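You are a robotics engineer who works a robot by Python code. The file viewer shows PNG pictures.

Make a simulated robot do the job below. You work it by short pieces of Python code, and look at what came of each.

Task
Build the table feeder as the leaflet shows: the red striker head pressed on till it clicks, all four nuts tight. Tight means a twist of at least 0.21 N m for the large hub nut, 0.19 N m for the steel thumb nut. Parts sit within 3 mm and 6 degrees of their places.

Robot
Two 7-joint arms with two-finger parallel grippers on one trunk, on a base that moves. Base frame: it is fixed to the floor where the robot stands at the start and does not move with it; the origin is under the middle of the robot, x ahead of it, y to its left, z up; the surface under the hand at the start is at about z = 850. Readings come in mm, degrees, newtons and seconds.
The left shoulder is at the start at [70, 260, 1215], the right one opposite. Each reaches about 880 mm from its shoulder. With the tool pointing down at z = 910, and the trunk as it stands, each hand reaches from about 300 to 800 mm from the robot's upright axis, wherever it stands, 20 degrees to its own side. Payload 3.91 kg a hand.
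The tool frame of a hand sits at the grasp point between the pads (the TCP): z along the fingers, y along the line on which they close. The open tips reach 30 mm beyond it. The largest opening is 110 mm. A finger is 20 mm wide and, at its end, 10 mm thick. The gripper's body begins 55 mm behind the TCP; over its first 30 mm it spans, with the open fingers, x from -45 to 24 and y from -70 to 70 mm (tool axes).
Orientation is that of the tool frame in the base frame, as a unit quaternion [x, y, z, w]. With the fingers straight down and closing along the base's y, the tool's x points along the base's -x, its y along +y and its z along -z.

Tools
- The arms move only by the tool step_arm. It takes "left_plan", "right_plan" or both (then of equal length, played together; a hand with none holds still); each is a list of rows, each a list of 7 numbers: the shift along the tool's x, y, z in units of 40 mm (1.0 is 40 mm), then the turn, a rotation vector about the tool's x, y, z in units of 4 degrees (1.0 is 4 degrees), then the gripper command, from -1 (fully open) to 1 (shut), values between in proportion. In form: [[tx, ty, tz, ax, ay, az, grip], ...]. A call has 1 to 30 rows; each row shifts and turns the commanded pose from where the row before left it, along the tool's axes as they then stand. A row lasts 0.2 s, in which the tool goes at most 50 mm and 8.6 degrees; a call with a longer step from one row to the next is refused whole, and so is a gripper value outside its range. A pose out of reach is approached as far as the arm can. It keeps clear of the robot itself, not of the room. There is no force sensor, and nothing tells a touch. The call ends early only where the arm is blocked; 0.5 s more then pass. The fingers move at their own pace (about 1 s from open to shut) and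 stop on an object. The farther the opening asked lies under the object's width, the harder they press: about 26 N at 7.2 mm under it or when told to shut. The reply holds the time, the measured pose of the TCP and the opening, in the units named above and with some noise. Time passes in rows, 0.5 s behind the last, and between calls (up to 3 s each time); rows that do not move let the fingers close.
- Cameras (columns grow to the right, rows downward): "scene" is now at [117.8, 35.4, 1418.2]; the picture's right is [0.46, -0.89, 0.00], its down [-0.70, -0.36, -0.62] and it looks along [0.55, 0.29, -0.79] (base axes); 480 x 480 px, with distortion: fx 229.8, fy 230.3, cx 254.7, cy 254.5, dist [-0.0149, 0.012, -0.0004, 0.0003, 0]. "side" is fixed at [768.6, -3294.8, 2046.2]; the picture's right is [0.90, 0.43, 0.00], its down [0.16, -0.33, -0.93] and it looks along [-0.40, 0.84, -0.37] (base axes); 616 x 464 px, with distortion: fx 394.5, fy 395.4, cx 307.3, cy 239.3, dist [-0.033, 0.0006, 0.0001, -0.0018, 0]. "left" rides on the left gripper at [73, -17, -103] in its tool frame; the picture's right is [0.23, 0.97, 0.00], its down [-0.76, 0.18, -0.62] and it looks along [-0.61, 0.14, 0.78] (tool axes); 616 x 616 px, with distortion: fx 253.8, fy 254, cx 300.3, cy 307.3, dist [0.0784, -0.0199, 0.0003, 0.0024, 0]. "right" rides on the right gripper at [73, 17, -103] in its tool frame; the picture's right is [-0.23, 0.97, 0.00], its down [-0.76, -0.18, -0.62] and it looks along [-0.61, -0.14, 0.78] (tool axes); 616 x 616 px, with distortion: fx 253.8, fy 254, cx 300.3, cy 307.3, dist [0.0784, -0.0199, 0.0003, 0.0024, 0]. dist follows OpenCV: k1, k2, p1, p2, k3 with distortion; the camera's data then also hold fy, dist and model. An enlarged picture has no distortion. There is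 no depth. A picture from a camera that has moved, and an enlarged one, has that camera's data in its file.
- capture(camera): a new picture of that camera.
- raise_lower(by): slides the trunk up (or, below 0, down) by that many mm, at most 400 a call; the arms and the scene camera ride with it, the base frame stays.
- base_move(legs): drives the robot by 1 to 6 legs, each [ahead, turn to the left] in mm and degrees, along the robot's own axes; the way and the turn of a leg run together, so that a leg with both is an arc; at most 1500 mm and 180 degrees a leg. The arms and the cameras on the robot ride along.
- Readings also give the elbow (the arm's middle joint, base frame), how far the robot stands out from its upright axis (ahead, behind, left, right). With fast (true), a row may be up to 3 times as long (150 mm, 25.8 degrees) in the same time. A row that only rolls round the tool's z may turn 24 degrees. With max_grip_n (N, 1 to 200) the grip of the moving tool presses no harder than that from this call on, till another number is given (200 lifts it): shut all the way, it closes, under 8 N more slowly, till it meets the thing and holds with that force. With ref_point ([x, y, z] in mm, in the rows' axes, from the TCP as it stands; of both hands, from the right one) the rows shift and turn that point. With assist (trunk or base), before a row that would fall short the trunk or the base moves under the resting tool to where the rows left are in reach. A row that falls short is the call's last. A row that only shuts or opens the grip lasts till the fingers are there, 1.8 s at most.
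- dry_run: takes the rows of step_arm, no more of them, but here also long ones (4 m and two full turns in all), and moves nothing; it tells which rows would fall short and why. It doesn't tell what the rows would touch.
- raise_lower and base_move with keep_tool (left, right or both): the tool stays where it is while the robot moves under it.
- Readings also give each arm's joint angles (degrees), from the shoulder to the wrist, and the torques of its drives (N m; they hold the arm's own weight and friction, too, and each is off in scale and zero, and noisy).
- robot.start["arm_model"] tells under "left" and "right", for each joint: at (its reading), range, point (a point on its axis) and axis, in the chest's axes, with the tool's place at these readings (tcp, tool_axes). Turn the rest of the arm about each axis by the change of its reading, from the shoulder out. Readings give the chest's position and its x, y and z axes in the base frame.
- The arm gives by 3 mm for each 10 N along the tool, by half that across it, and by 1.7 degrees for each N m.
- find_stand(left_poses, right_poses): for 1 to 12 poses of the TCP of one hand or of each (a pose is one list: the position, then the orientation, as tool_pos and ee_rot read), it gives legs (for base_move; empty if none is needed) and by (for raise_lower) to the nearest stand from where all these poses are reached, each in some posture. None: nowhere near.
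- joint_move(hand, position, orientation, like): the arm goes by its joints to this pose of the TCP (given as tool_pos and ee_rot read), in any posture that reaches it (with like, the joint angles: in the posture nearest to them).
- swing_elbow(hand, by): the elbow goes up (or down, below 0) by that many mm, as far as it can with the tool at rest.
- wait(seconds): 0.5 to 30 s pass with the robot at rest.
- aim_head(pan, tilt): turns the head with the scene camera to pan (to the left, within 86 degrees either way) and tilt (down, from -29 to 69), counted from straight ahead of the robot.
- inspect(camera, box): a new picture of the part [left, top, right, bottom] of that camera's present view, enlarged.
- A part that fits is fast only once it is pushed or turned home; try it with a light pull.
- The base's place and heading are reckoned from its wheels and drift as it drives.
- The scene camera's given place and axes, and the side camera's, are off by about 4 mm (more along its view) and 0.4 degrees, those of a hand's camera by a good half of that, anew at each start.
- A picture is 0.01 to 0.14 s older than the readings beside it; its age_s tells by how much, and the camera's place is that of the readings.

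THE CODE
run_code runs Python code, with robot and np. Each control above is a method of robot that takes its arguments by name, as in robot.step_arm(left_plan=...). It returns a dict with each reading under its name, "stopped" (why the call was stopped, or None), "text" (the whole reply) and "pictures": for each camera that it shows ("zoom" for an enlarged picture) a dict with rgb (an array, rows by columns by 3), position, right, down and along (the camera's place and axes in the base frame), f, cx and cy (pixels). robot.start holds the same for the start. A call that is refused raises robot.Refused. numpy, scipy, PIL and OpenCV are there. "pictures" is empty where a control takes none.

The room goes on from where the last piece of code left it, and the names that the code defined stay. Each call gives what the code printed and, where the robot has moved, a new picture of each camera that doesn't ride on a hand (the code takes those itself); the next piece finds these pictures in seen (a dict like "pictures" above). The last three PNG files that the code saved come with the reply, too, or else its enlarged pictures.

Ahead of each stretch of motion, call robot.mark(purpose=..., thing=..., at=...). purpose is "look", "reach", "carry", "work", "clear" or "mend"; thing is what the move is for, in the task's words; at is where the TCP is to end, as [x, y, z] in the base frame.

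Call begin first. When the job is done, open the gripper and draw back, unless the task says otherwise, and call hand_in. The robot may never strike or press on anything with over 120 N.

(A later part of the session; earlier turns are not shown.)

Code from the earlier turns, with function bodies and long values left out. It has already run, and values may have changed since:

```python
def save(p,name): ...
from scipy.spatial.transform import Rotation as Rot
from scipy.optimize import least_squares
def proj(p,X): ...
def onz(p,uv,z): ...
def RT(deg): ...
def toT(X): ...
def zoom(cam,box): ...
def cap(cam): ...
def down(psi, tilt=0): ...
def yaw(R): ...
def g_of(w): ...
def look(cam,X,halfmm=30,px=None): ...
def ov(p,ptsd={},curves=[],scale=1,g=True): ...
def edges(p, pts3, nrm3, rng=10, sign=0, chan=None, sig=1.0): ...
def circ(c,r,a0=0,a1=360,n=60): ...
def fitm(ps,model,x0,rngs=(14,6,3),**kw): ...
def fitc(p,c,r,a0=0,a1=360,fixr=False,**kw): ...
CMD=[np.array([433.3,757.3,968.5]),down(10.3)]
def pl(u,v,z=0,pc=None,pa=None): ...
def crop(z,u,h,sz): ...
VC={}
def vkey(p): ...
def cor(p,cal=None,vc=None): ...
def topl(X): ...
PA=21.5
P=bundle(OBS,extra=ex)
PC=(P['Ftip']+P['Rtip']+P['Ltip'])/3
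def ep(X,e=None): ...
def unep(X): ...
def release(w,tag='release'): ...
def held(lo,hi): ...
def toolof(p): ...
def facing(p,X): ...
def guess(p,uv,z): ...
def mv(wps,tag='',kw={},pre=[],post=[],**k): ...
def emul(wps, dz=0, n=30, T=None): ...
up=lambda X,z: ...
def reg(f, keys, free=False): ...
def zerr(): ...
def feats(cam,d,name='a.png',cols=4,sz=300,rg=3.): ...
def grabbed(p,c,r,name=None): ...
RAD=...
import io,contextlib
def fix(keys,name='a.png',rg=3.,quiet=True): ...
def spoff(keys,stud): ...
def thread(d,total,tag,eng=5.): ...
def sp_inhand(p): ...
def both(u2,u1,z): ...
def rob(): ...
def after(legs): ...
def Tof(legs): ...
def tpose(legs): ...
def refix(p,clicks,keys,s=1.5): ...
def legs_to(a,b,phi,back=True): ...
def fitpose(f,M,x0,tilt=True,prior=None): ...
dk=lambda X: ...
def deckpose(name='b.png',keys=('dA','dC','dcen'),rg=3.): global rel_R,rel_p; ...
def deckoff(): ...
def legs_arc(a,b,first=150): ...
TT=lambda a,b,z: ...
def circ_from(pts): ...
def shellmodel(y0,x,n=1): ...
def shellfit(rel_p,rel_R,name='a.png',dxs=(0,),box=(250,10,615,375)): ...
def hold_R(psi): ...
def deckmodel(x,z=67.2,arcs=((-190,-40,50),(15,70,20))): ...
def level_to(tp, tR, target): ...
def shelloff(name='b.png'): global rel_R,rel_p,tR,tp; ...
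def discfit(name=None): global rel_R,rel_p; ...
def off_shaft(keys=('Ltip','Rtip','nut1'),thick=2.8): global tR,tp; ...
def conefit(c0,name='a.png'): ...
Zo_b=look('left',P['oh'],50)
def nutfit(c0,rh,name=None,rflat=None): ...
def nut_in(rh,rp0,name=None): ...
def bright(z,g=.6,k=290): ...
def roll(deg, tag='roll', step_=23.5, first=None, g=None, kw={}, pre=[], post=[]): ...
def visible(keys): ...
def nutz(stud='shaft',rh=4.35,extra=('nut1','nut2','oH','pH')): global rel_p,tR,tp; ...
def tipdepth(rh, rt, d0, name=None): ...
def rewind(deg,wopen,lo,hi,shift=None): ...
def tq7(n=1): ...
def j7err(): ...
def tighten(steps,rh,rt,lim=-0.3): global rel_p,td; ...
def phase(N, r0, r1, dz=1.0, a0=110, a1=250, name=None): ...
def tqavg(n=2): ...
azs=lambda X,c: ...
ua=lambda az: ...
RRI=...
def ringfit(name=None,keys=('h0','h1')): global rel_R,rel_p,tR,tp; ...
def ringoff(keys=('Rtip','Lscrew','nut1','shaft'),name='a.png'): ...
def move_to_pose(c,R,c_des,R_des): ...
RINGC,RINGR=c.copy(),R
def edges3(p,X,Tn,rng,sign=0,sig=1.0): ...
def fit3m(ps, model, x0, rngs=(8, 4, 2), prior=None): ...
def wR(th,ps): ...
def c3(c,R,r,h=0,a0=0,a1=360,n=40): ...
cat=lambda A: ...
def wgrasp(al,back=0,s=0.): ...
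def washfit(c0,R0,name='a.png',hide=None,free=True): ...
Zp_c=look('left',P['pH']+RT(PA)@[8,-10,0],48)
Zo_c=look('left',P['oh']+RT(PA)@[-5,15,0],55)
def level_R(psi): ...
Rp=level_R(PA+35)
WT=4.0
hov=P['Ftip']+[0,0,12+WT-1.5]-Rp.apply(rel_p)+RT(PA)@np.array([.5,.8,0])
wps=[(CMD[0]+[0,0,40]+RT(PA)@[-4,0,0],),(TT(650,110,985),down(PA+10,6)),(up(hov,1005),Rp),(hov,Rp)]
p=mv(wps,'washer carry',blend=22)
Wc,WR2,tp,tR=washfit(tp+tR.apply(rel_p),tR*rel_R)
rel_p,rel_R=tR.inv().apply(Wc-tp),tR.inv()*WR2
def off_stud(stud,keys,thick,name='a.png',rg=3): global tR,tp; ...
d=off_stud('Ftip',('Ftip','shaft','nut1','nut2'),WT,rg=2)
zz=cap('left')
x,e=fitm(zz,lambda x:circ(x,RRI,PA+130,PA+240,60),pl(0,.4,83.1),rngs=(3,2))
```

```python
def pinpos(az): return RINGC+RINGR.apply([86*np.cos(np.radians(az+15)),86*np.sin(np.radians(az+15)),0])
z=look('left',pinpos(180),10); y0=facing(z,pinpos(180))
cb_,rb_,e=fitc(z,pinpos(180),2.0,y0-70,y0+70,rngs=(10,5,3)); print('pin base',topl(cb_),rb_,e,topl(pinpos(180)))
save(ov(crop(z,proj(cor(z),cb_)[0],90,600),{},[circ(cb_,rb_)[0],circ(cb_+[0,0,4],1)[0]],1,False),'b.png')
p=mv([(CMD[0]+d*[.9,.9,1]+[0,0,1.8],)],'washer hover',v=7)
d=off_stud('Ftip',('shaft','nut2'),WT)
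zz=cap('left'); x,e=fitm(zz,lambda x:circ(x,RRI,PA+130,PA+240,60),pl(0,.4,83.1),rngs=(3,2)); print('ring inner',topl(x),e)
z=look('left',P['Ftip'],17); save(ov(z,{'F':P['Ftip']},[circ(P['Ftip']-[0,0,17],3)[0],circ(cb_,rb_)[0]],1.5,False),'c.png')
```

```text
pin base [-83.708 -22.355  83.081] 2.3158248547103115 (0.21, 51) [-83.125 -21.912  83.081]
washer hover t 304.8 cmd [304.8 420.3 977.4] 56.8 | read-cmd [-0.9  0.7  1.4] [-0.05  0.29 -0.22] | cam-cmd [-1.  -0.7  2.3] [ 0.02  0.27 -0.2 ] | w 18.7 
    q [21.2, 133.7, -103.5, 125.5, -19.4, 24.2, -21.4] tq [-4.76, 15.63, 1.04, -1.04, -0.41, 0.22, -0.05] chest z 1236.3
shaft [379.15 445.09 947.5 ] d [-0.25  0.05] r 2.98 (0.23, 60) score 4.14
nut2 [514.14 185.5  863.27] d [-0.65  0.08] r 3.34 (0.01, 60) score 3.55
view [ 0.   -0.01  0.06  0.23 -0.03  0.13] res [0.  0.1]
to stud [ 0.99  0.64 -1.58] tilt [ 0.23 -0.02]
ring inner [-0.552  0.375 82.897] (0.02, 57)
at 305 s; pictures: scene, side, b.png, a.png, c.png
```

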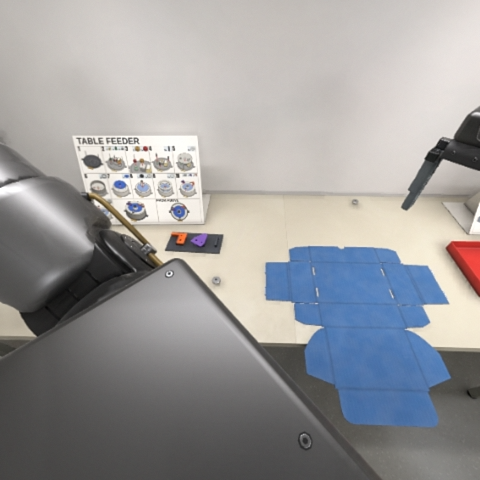

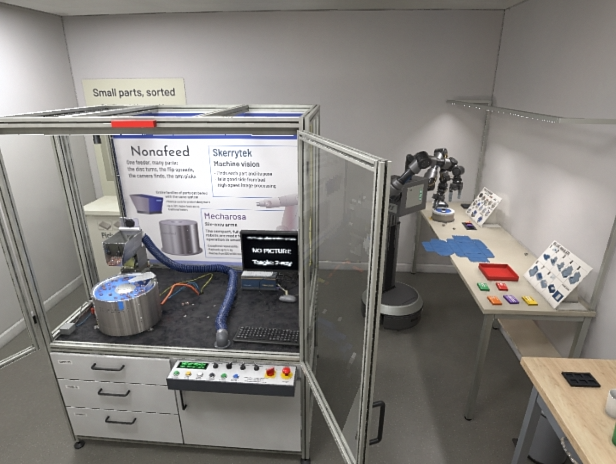

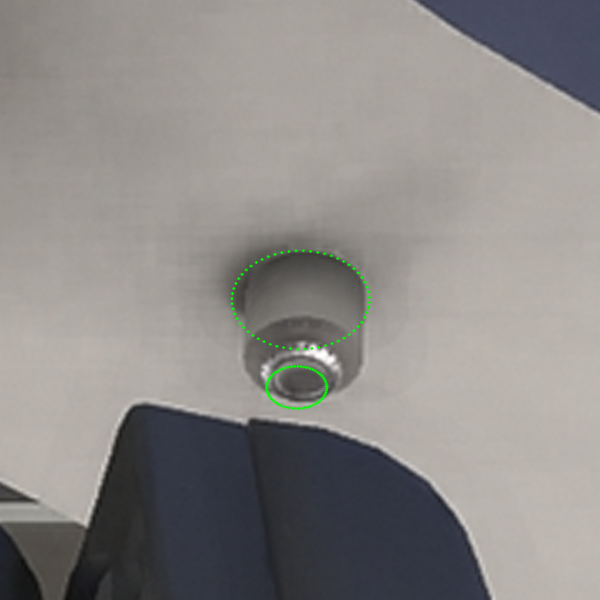

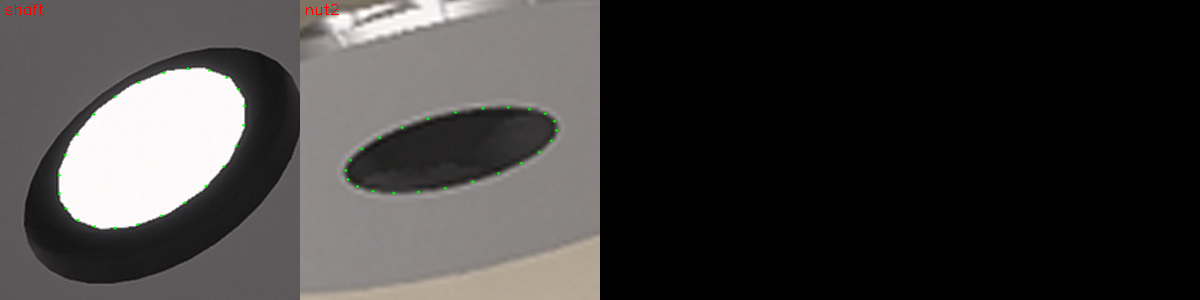

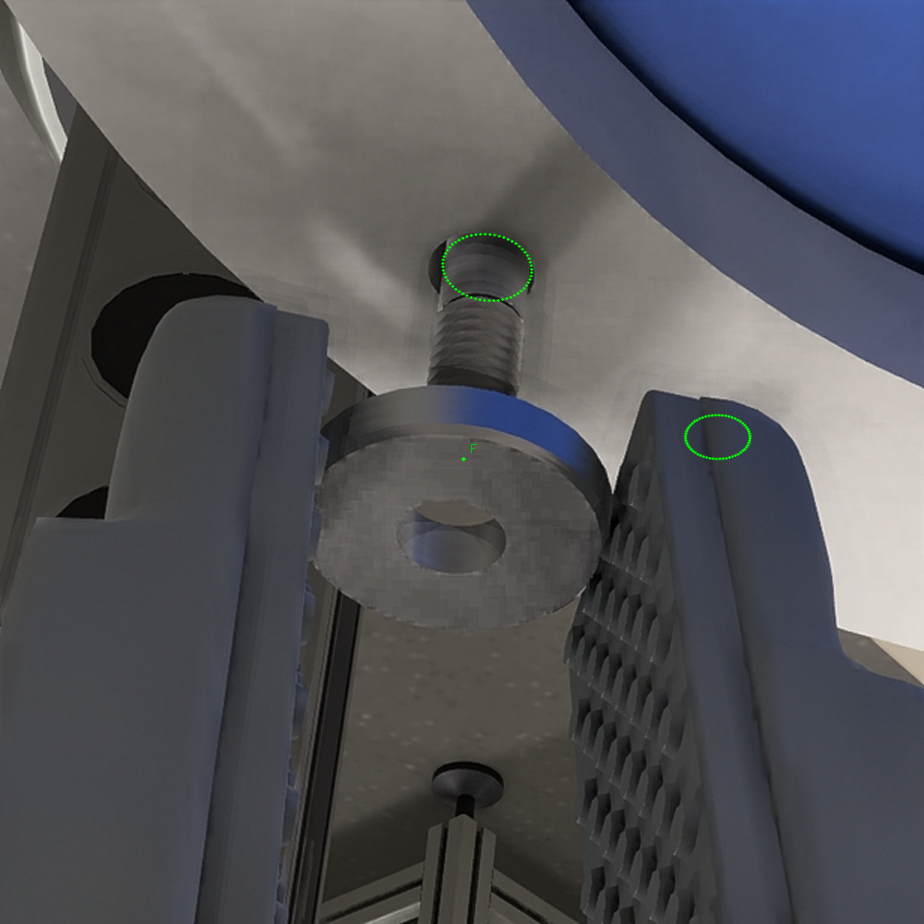

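```python
p=mv([(CMD[0]+RT(PA)@np.array([.85,.6,-0.8]),),(CMD[0]+RT(PA)@np.array([.85,.6,-5.2]),)],'washer start',v=2.5,blend=.3)
d=off_stud('Ftip',('shaft','nut2'),WT,name=None); print(zerr())
Wc,WR2,tp,tR=washfit(tp+tR.apply(rel_p),tR*rel_R,name='a.png')
```

```text
washer start t 306.0 cmd [305.4 421.2 972.2] 56.8 | read-cmd [-1.2  1.3  0. ] [ 0.25  0.2  -0.24] | cam-cmd [-1.4  0.9  2. ] [ 0.19  0.25 -0.3 ] | w 18.5 
    q [21.5, 132.9, -103.9, 125.1, -19.2, 23.5, -21.3] tq [-4.1, 15.8, 1.18, 0.75, -0.3, 0.78, -0.14] chest z 1236.2
shaft [378.32 445.49 947.5 ] d [-1.09  0.44] r 2.98 (0.49, 60) score 4.10
nut2 [512.91 186.   863.27] d [-1.88  0.57] r 3.33 (0.05, 60) score 3.52
view [ 0.01 -0.02  0.11  0.99 -0.28  0.4 ] res [0.1 0.2]
to stud [-0.72 -1.2   3.68] tilt [ 0.14 -0.18]
1.0145117181992873
washer [298.45 412.71 949.2   -0.55  -3.04] (0.61, 56) in tool [-1.77  0.12 27.64] axis [-0.393 -0.025 -0.919]
at 306 s; pictures: scene, side, a.png
```

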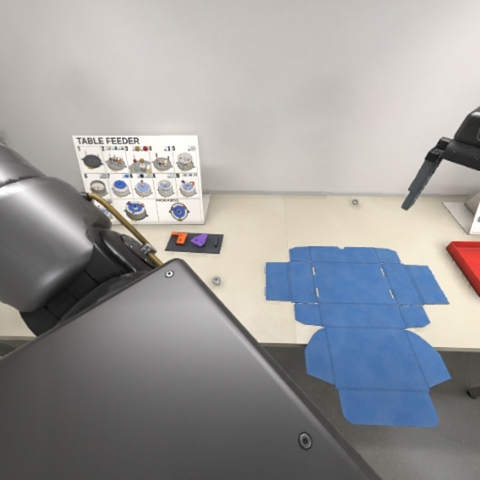

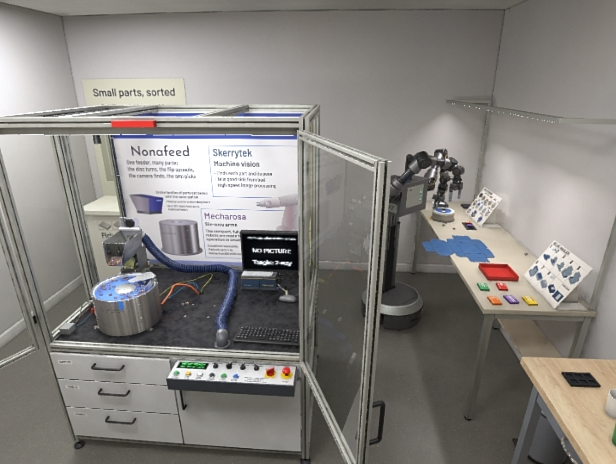

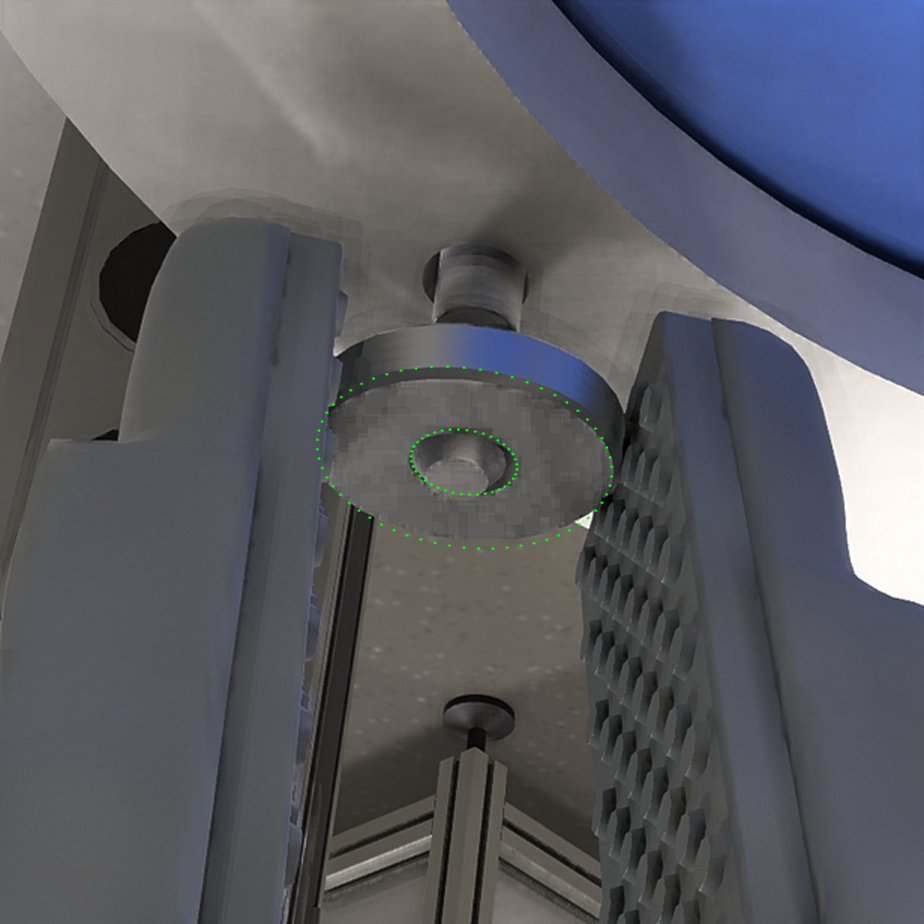

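```python
t0=CMD[0]+RT(PA)@np.array([-.5,-.9,0])
p=mv([(t0-[0,0,1],),(t0-[0,0,7.5],)],'washer down',v=3,blend=.3)
d=off_stud('Ftip',('shaft','nut2'),WT,name=None); print(zerr())
z=look('left',P['Ftip']-[0,0,8],17); save(ov(z,{'F':P['Ftip']},[],1.5,False),'a.png')
```

```text
washer down t 307.0 cmd [305.3 420.1 964.7] 56.8 | read-cmd [0.2 1.2 3.1] [ 0.35  0.25 -0.25] | cam-cmd [-1.6  1.5  3.4] [ 0.27  0.25 -0.26] | w 18.5 
    q [21.8, 131.9, -104.3, 125.0, -19.1, 22.6, -21.1] tq [-3.29, 14.7, 1.01, 1.5, 0.13, 1.01, -0.11] chest z 1236.2
shaft [377.93 445.43 947.5 ] d [-1.48  0.39] r 2.98 (0.41, 60) score 4.15
nut2 [512.89 185.64 863.27] d [-1.9   0.21] r 3.34 (0.03, 60) score 3.54
view [ 0.02 -0.01  0.08  1.43 -0.3   0.23] res [0.1 0.2]
to stud [-0.67 -0.77  9.99] tilt [ 0.12 -0.27]
3.249300696327964
at 307 s; pictures: scene, side, a.png
```

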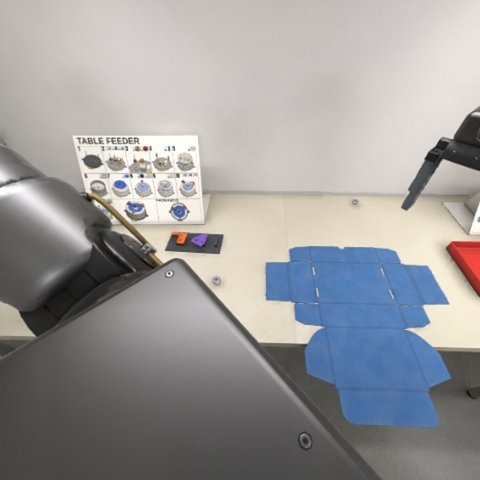

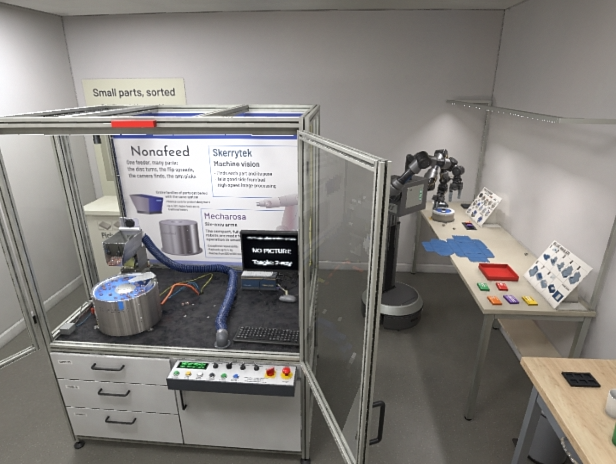

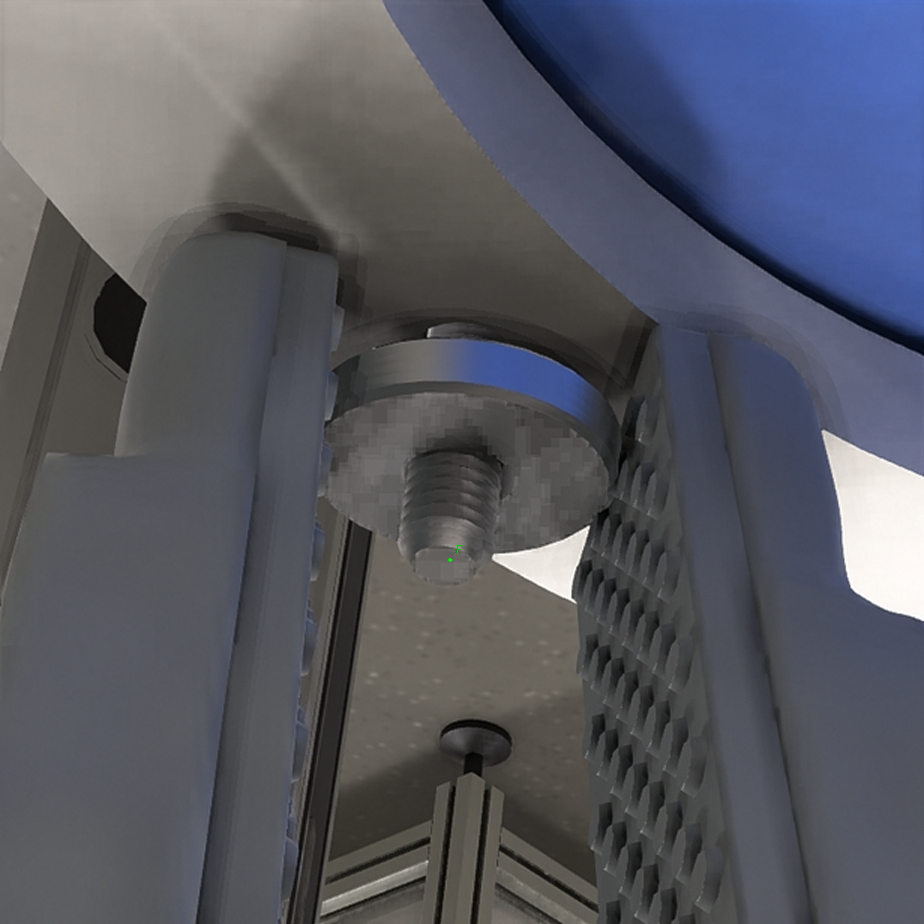

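```python
robot.mark(purpose='clear',thing='washer',at=[float(x) for x in CMD[0]])
release(29)
z=look('left',P['Ftip']-[0,0,8],17); save(ov(z,{},[circ(P['Ftip']-[0,0,12.9],9.4)[0]],1.5,False),'a.png')
def holes(z,a,b,zt):
    H,rH,e=fitc(z,guess(z,a,zt),3.45,rngs=(6,3,2)); h,rh,e2=fitc(z,guess(z,b,zt),2.4,rngs=(6,3,2)); print('H',np.round(H,2),round(rH,2),e,'h',np.round(h,2),round(rh,2),e2,'dist',np.linalg.norm(h-H))
    return H,h
for z,a,b,poly in ((Zp_c,(234,337),(364,422),[(94,340),(186,245),(417,146),(487,208),(428,450),(342,545)]),(Zo_c,(844-616,423),(853-616,296),[(761-616,490),(811-616,266),(1,219),(1,171),(973-616,259),(918-616,521)])):
    H,h=holes(z,a,b,871.3); k=22.45/np.linalg.norm(h-H); cz=cor(z)['position'][2]; zt=cz+(871.3-cz)*k; H,h=holes(z,a,b,zt)
    ang=np.degrees(np.arctan2(*(h-H)[1::-1])); Q=(onz(cor(z),np.array(poly,float),zt)-H)@RT(ang); print('z',zt,'az',ang-PA,'T',toT(unep(H))); print(np.round(Q[:,:2],1))
    y0=facing(z,H)+180; x,e=fitm(z,lambda x:circ(up(H,x[0]),3.45,y0-40,y0+40,30),[zt-4],rngs=(8,4,2)); print('thick',zt-x[0],e)
    if z is Zp_c: PH,PANG,PPOLY=H,ang,Q
    else: OH,OANG,OPOLY=H,ang,Q
z=look('scene',P['pH']+RT(PA)@[8,25,0],70); save(ov(z,{},[],2,False),'b.png')
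save(Zo_b,'c.png')
```

```text
release t 308.2 cmd [305.3 420.1 964.7] 56.8 | read-cmd [-0.3  0.4  1.8] [-0.21 -0.01  0.26] | cam-cmd [-2.1  0.2  2.7] [-0.24  0.01  0.13] | w 29.3 
    q [22.3, 131.9, -105.0, 124.8, -18.7, 23.0, -21.0] tq [-4.97, 15.92, 1.05, -0.06, -0.45, 0.27, -0.1] chest z 1235.9
H [626.82 323.96 871.3 ] 3.46 (0.02, 59) h [625.38 301.6  871.3 ] 2.49 (0.03, 60) dist 22.406686946238494
H [626.9 324.1 871. ] 3.47 (0.01, 59) h [625.47 301.7  871.  ] 2.49 (0.03, 60) dist 22.44950169338448
z 871.0018896125719 az -115.36253413066618 T [708.394  67.178 871.002]
[[-15.4 -11.9]
 [-13.    7.8]
 [  5.6  41.5]
 [ 19.4  39.6]
 [ 32.7   1.8]
 [ 30.1 -17.8]]
thick 4.1640751377257175 (0.0, 30)
H [605.36 374.61 871.3 ] 3.45 (0.01, 60) h [625.38 384.59 871.3 ] 2.45 (0.01, 60) dist 22.37206559993543
H [605.44 375.03 870.76] 3.46 (0.05, 60) h [625.53 385.05 870.76] 2.46 (0.01, 60) dist 22.45455637742431
z 870.7627714759244 az 4.807154933076138 T [707.374 122.436 870.763]
[[-12.7  11.6]
 [ 26.9   6.6]
 [ 30.7  35.6]
 [ 38.9  36.2]
 [ 31.8 -18.4]
 [-15.7 -12.5]]
thick 3.9171027723422185 (0.24, 30)
at 308 s; pictures: scene, side, a.png, b.png, c.png
```

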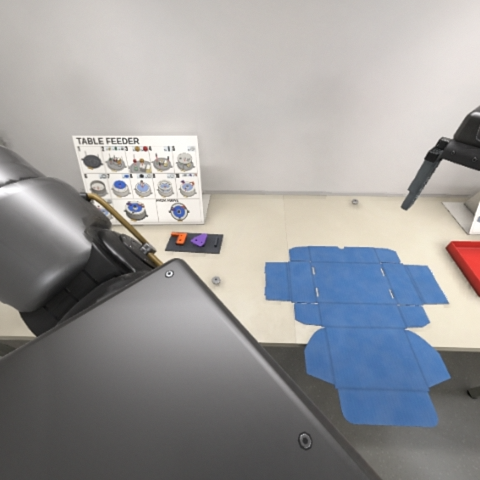

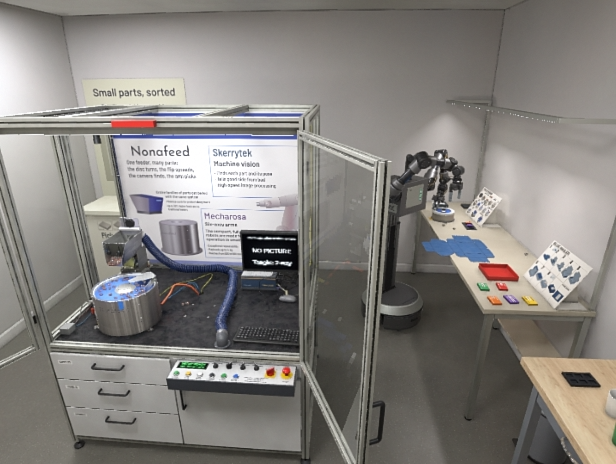

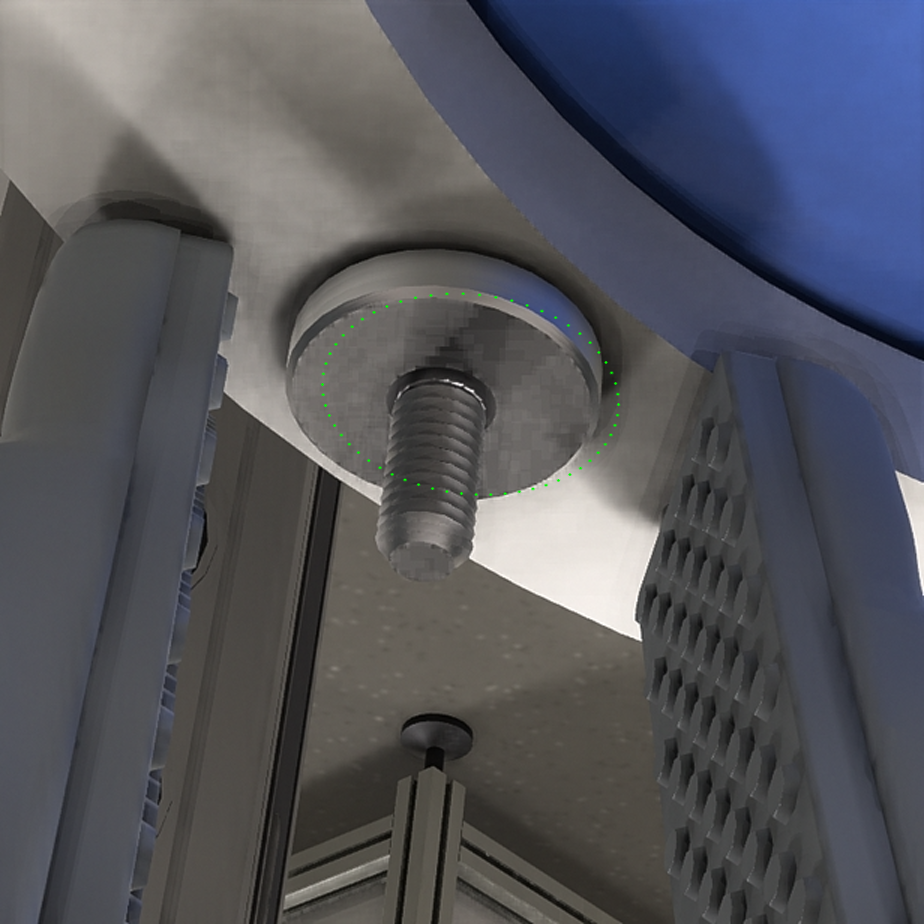

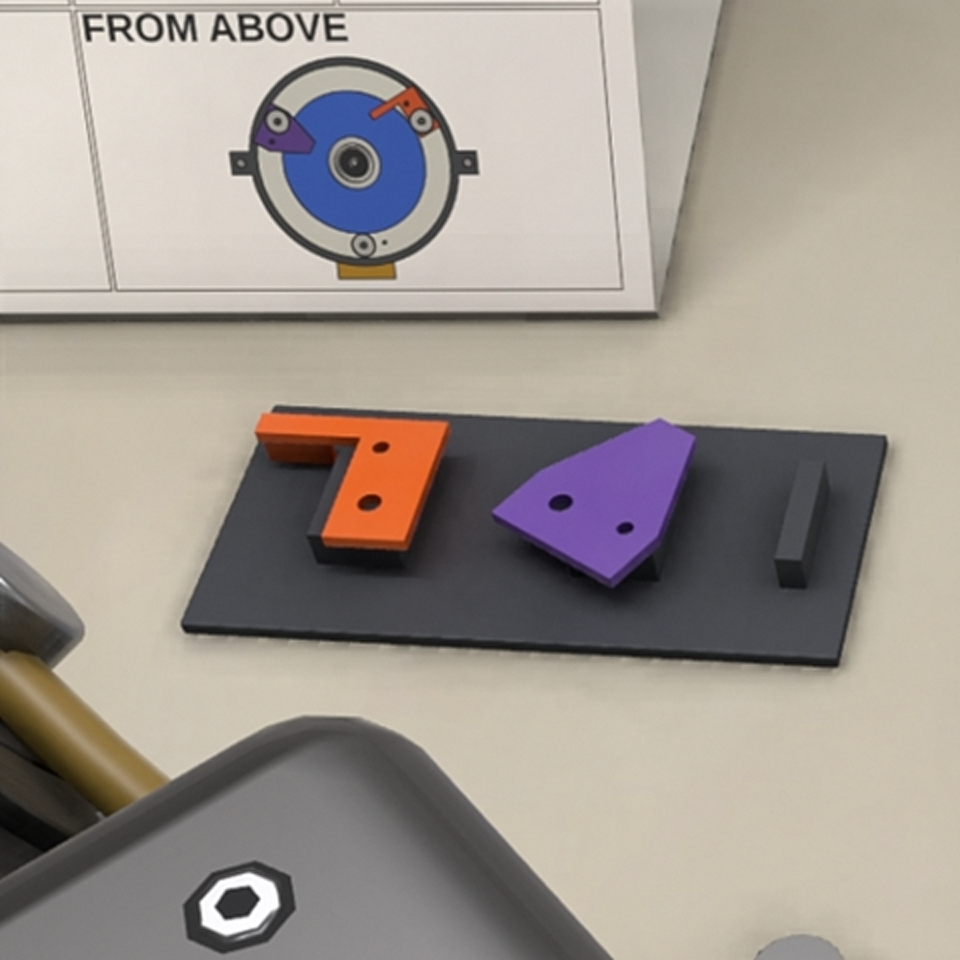

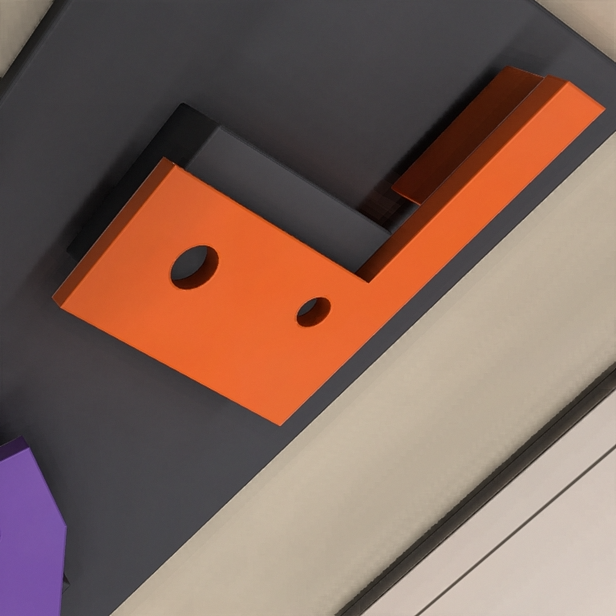

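```python
HM={'H':np.zeros(3),'h':86*np.array([np.sin(np.radians(15)),1-np.cos(np.radians(15)),0])}
PR=Rot.from_euler('z',PANG-7.5,degrees=True); OR_=Rot.from_euler('z',OANG-7.5,degrees=True)
gP=PH+PR.apply([9.1,-4,0]); Rg=down(PANG-7.5-90); print(yaw(Rg)-PA)
Ldes=Rot.from_euler('z',PA+150,degrees=True); Rdes_=Rot.from_euler('z',PA+30,degrees=True)
wps=[(up(CMD[0],1000),down(PA+40,-14)),(TT(600,170,1000),down(PA+90),g_of(50)),(up(gP,960)+RT(PA)@[-8,8,0],down(PA+138),g_of(58)),(up(gP,922),Rg)]
print(emul(wps+[(up(gP,897),),(up(gP,995),down(PA+130)),(up(P['Ltip'],1000),down(PA+60)),(up(P['Ltip'],960),)]))
robot.mark(purpose='reach',thing='purple part',at=[float(x) for x in up(gP,897.5)])
p=mv(wps,'purple hover',blend=25)
def partfit(H0,R0,name='a.png',rg=3):
    b=io.StringIO()
    with contextlib.redirect_stdout(b): f=feats('left',{'H':(H0,3.46),'h':(H0+R0.apply(HM['h']),2.48)},rg=rg,name=name)
    tp,tR=toolof(f['H'][0]); n0=R0.apply([0,0,1.]); Rof=lambda x:Rot.from_rotvec(n0*np.radians(x[3]))*R0
    g=lambda x:np.concatenate([proj(cor(f[k][0]),x[:3]+Rof(x).apply(HM[k]))[0]-f[k][1] for k in HM])
    x=least_squares(g,np.r_[H0,0]).x; R=Rof(x); sc_=(x[2]-cor(f['H'][0])['position'][2])/(f['H'][2][2]-cor(f['H'][0])['position'][2])
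    print('part',np.round(x[:3],2),'yaw',round(R.as_euler('zyx',degrees=True)[0]-PA,2),'radii',round(f['H'][3]*sc_,3),round(f['h'][3]*sc_,3),'tool in part',np.round(R.inv().apply(tp-x[:3]),2),'rel yaw',round((yaw(tR)-R.as_euler('zyx',degrees=True)[0]+180)%360-180,2))
    return x[:3],R,tp,tR
H,R,tp,tR=partfit(PH,PR,rg=4); save(p['rgb'],'b.png')
```

```text
147.13746586933382
ok
purple hover t 312.0 cmd [621.2 316.  922. ] 168.8 | read-cmd [-1.1 -1.4 -0.6] [0.03 0.34 0.26] | cam-cmd [-0.9 -1.4  0.4] [-0.16  0.39  0.24] | w 57.4 
    q [-22.8, 113.4, -18.3, 112.3, -43.4, 5.9, 129.6] tq [9.78, 16.59, 4.55, -0.73, -0.21, 0.11, -0.07] chest z 1235.8
part [626.   323.82 870.82] yaw -122.6 radii 3.467 2.475 tool in part [10.21 -3.83 51.56] rel yaw -90.02
at 312 s; pictures: scene, side, a.png, b.png
```

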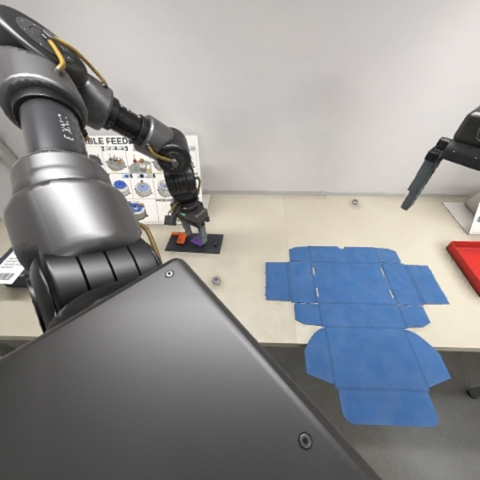

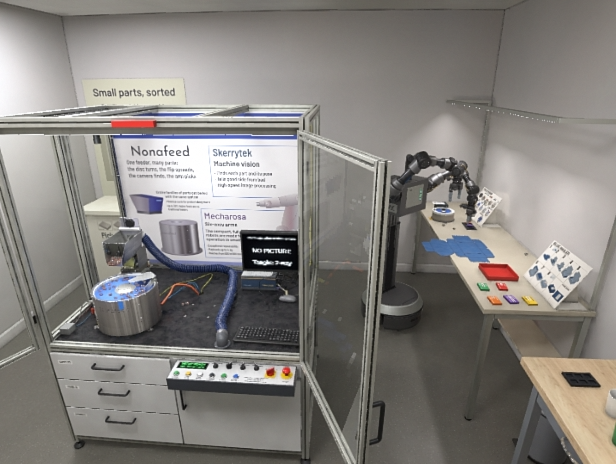

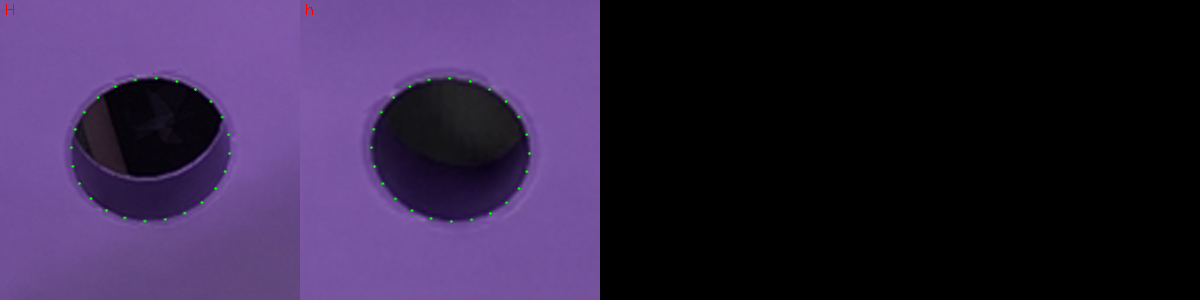

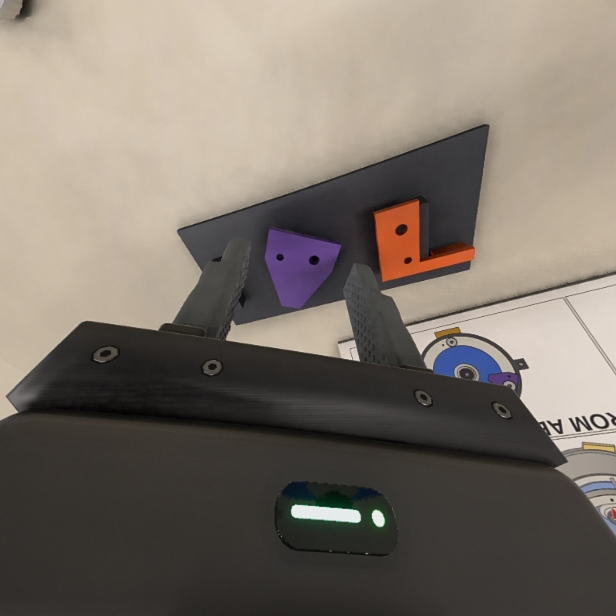

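```python
dd=R.apply([-1.0,0,-25.2])
p=mv([(CMD[0]+dd*[1,1,.4],None,g_of(55)),(CMD[0]+dd,)],'purple down',v=12,blend=5)
H,R,tp,tR=partfit(H,R,name=None)
z=look('left',H+R.apply([9,5,0]),42); save(ov(z,{},[],1.5,False),'a.png')
```

```text
purple down t 313.3 cmd [621.4 316.9 896.8] 168.8 | read-cmd [-1.  -1.2 -0.3] [-0.07  0.47  0.26] | cam-cmd [-1.6 -0.6 -0.4] [-0.07  0.45  0.18] | w 55.6 
    q [-29.3, 111.2, -14.7, 110.1, -41.8, 4.0, 128.5] tq [9.91, 16.47, 4.91, -0.28, -0.12, 0.07, -0.15] chest z 1236.9
part [625.42 324.35 870.9 ] yaw -122.88 radii 3.464 2.472 tool in part [ 8.99 -3.95 25.51] rel yaw -89.81
at 313 s; pictures: scene, side, a.png
```

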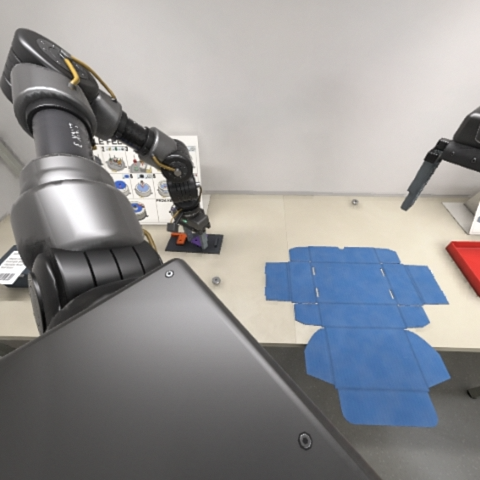

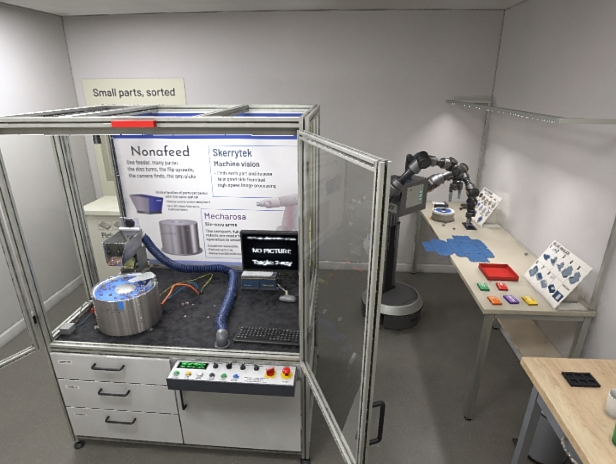

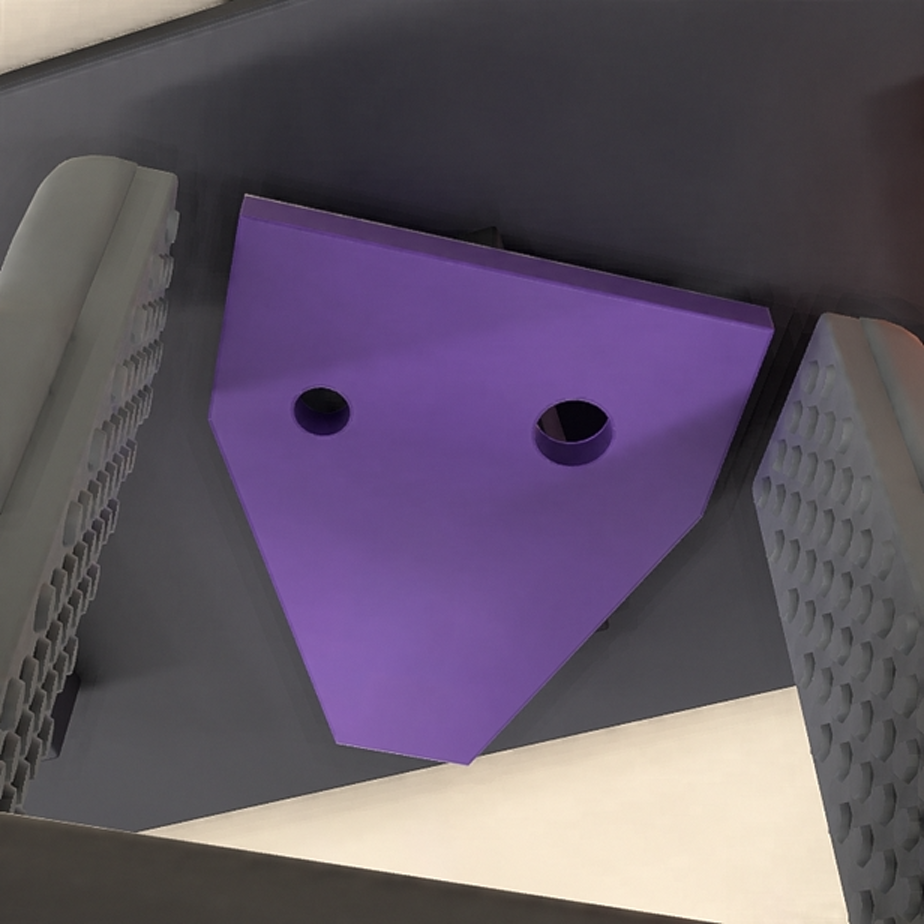

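```python
p=mv([],'purple grip',post=[1.0]); held(42,48)
H,R,tp,tR=partfit(H,R,name=None); rel_p,rel_R=tR.inv().apply(H-tp),tR.inv()*R; PT=4.1
Rp=Ldes*rel_R.inv(); hov=P['Ltip']+[0,0,PT+7-1.5]-Rp.apply(rel_p)+RT(PA)@np.array([.8,.8,0])
robot.mark(purpose='carry',thing='purple part',at=[float(x) for x in hov-[0,0,22]])
wps=[(up(CMD[0],975)+RT(PA)@[-3,3,0],down(yaw(CMD[1])-8)),(TT(650,170,1003),down(PA+110)),(up(hov,1005),Rp),(hov,Rp)]
p=mv(wps,'purple carry',blend=20)
save(ov(p,{k:P[k] for k in ['shaft','nut1','nut2','Ltip','Rtip','Ftip','Lscrew','Rscrew','oH']},[],1.5),'b.png')
tp,tR=toolof(p); H,R,tp,tR=partfit(tp+tR.apply(rel_p),tR*rel_R)
```

```text
purple grip t 314.4 cmd [621.4 316.9 896.8] 168.8 | read-cmd [-0.6 -0.9 -0.3] [0.14 0.22 0.26] | cam-cmd [-1.1 -1.7 -1. ] [0.11 0.16 0.24] | w 45.2 
    q [-28.9, 111.1, -15.0, 110.3, -41.7, 3.4, 128.6] tq [9.62, 16.58, 5.11, -0.39, -0.26, -0.06, -0.07] chest z 1236.9
part [625.99 323.21 870.52] yaw -122.74 radii 3.476 2.474 tool in part [ 8.95 -4.03 25.28] rel yaw -89.88
purple carry t 317.8 cmd [383.7 536.8 985.5] 81.8 | read-cmd [-2.6 -1.2  1.3] [-0.16  0.1   0.16] | cam-cmd [-2.4 -0.9  1.2] [-0.08  0.13  0.15] | w 45.1 
    q [20.2, 133.0, -100.9, 111.7, -12.8, 18.7, 5.0] tq [-4.6, 18.52, 2.04, -2.55, -0.15, -0.08, -0.02] chest z 1236.1
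part [389.48 531.24 962.54] yaw 149.92 radii 3.526 2.55 tool in part [ 8.8  -3.37 24.23] rel yaw -89.65
at 318 s; pictures: scene, side, b.png, a.png
```

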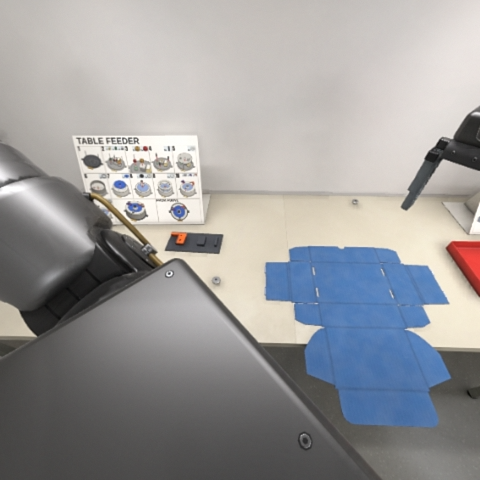

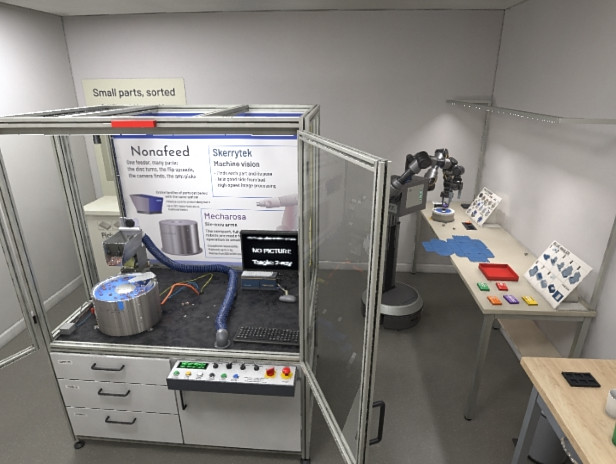

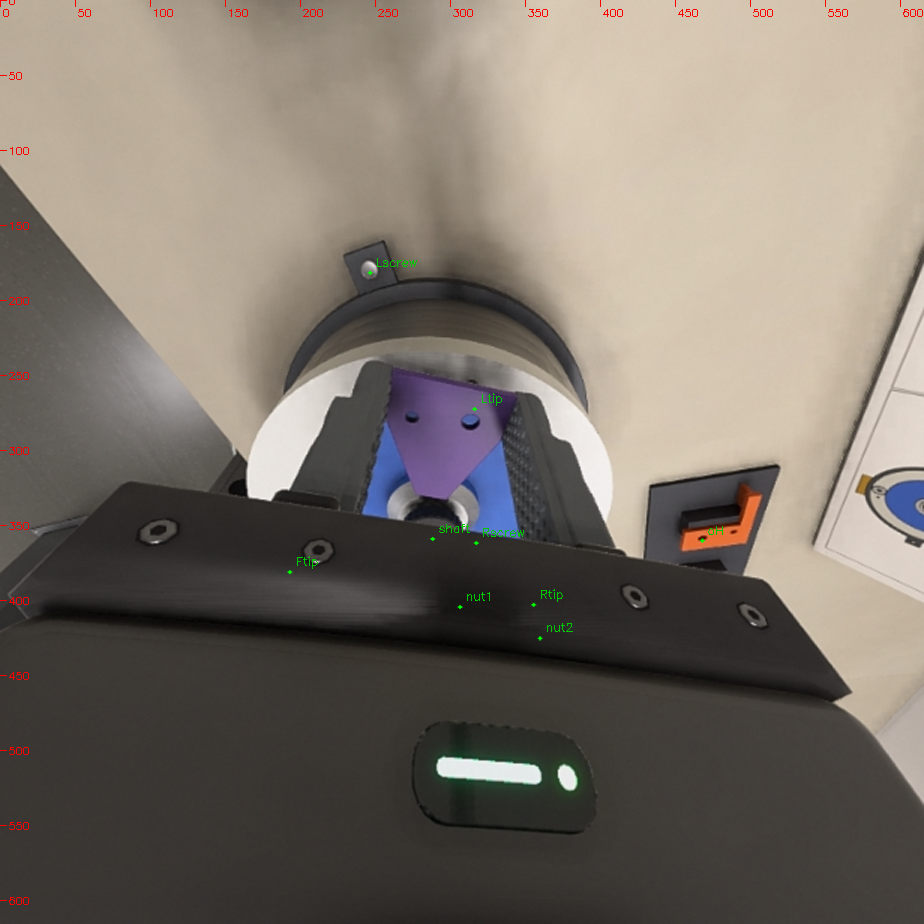

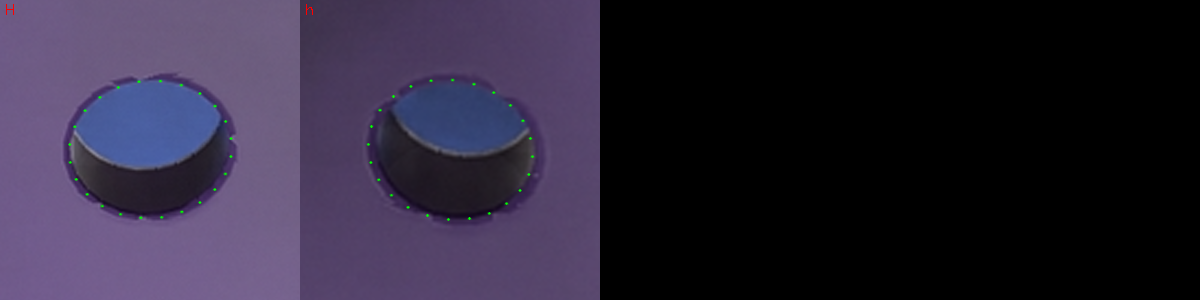

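```python
RC0=unep(pl(-0.3,0.4,83.05))
def reg2(keys,arcs,name=None,rg=3):
    # view correction from point features and arcs (centre in epoch-0 frame, radius, from, to in plate azimuth)
    b=io.StringIO()
    with contextlib.redirect_stdout(b):
        f=feats('left',{k:(P[k],)+RAD[k] for k in keys},name=name,rg=rg)
        if keys: reg(f,list(keys))
    p=cap('left'); key=vkey(p); VC.setdefault(key,np.zeros(6)); Z=[]
    for c,r,a0,a1 in arcs:
        X,N=circ(ep(c),r,PA+a0,PA+a1,30); u=proj(cor(p),X); lo,hi=u.min(0)-8,u.max(0)+8; m=(lo+hi)/2; h=min(max((hi-lo).max()/2,52),307); m=np.clip(m,h,616-h)
        Z.append((zoom('left',[m[0]-h,m[1]-h,m[0]+h,m[1]+h]),X,N))
    x=VC[key].copy()
    for rgp in (2.5,1.2,.8):
        E=[edges(z,X,N,max(2,rgp*z['f']/254)) for z,X,N in Z]
        def g(x):
            vc={key:x}; r=[(proj(cor(f[k][0],None,vc),P[k])[0]-f[k][1])*min(1,1600/f[k][0]['f'])/.8 for k in keys]
            r+=[((proj(cor(z,None,vc),X)-e)*n).sum(1)[ok]*(1500/z['f'])/2.5 for (z,X,N),(e,n,ok) in zip(Z,E)]
            return np.r_[np.concatenate(r),x/[.07,.07,.1,1.5,1.5,1.2]]
        s=least_squares(g,x,loss='soft_l1',f_scale=1.); x=s.x; VC[key]=x
    n=2*len(keys); print('view',np.round(x,2),'pts',np.round(np.linalg.norm(s.fun[:n].reshape(-1,2),axis=1)*.8,1),'arc',round(float(np.median(np.abs(s.fun[n:-6]))*2.5),2),len(s.fun)-n-6)
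    return toolof(p)
def part_off(stud,az,keys,arcs,name=None):
    global tp,tR
    tp,tR=reg2(keys,arcs,name); H=tp+tR.apply(rel_p); R=tR*rel_R
    d=P[stud]-(H-R.apply([0,0,PT])); pin=ep(RC0)+86*ua(az+15-0.04); d2=pin-(H+R.apply(HM['h']-[0,0,PT]))
    dy=(PA+az+90-R.as_euler('zyx',degrees=True)[0]+180)%360-180
    print('to stud',np.round(d@RT(PA),2),'to pin',np.round(d2@RT(PA),2),'dyaw',round(dy,2),'tilt',np.round(np.degrees(R.apply([0,0,1.])@RT(PA))[:2],2)); return d,d2,H,R
ARC=[(RC0,100,-5,22),(RC0,100,100,130),(RC0,100,50,70)]
d,d2,H,R=part_off('Ltip',60,('Lscrew','oH'),ARC[:2],'a.png')
z=look('left',H+R.apply([9,0,0]),30); save(ov(z,{'L':P['Ltip']},[circ(H,3.46,n=30)[0],circ(H+R.apply(HM['h']),2.48,n=24)[0],circ(up(P['Ltip'],PC[2]+83.1),3,n=30)[0],circ(ep(RC0),100,PA,PA+120,90)[0]],1.7,False),'b.png')
```

```text
view [-0.25  0.06 -0.12  0.22 -0.17  0.52] pts [1.5 1.2] arc 0.46 60
to stud [ 1.75 -0.48 -7.25] to pin [  1.52  -0.09 -24.27] dyaw -0.03 tilt [0.3  0.24]
at 318 s; pictures: a.png, b.png
```

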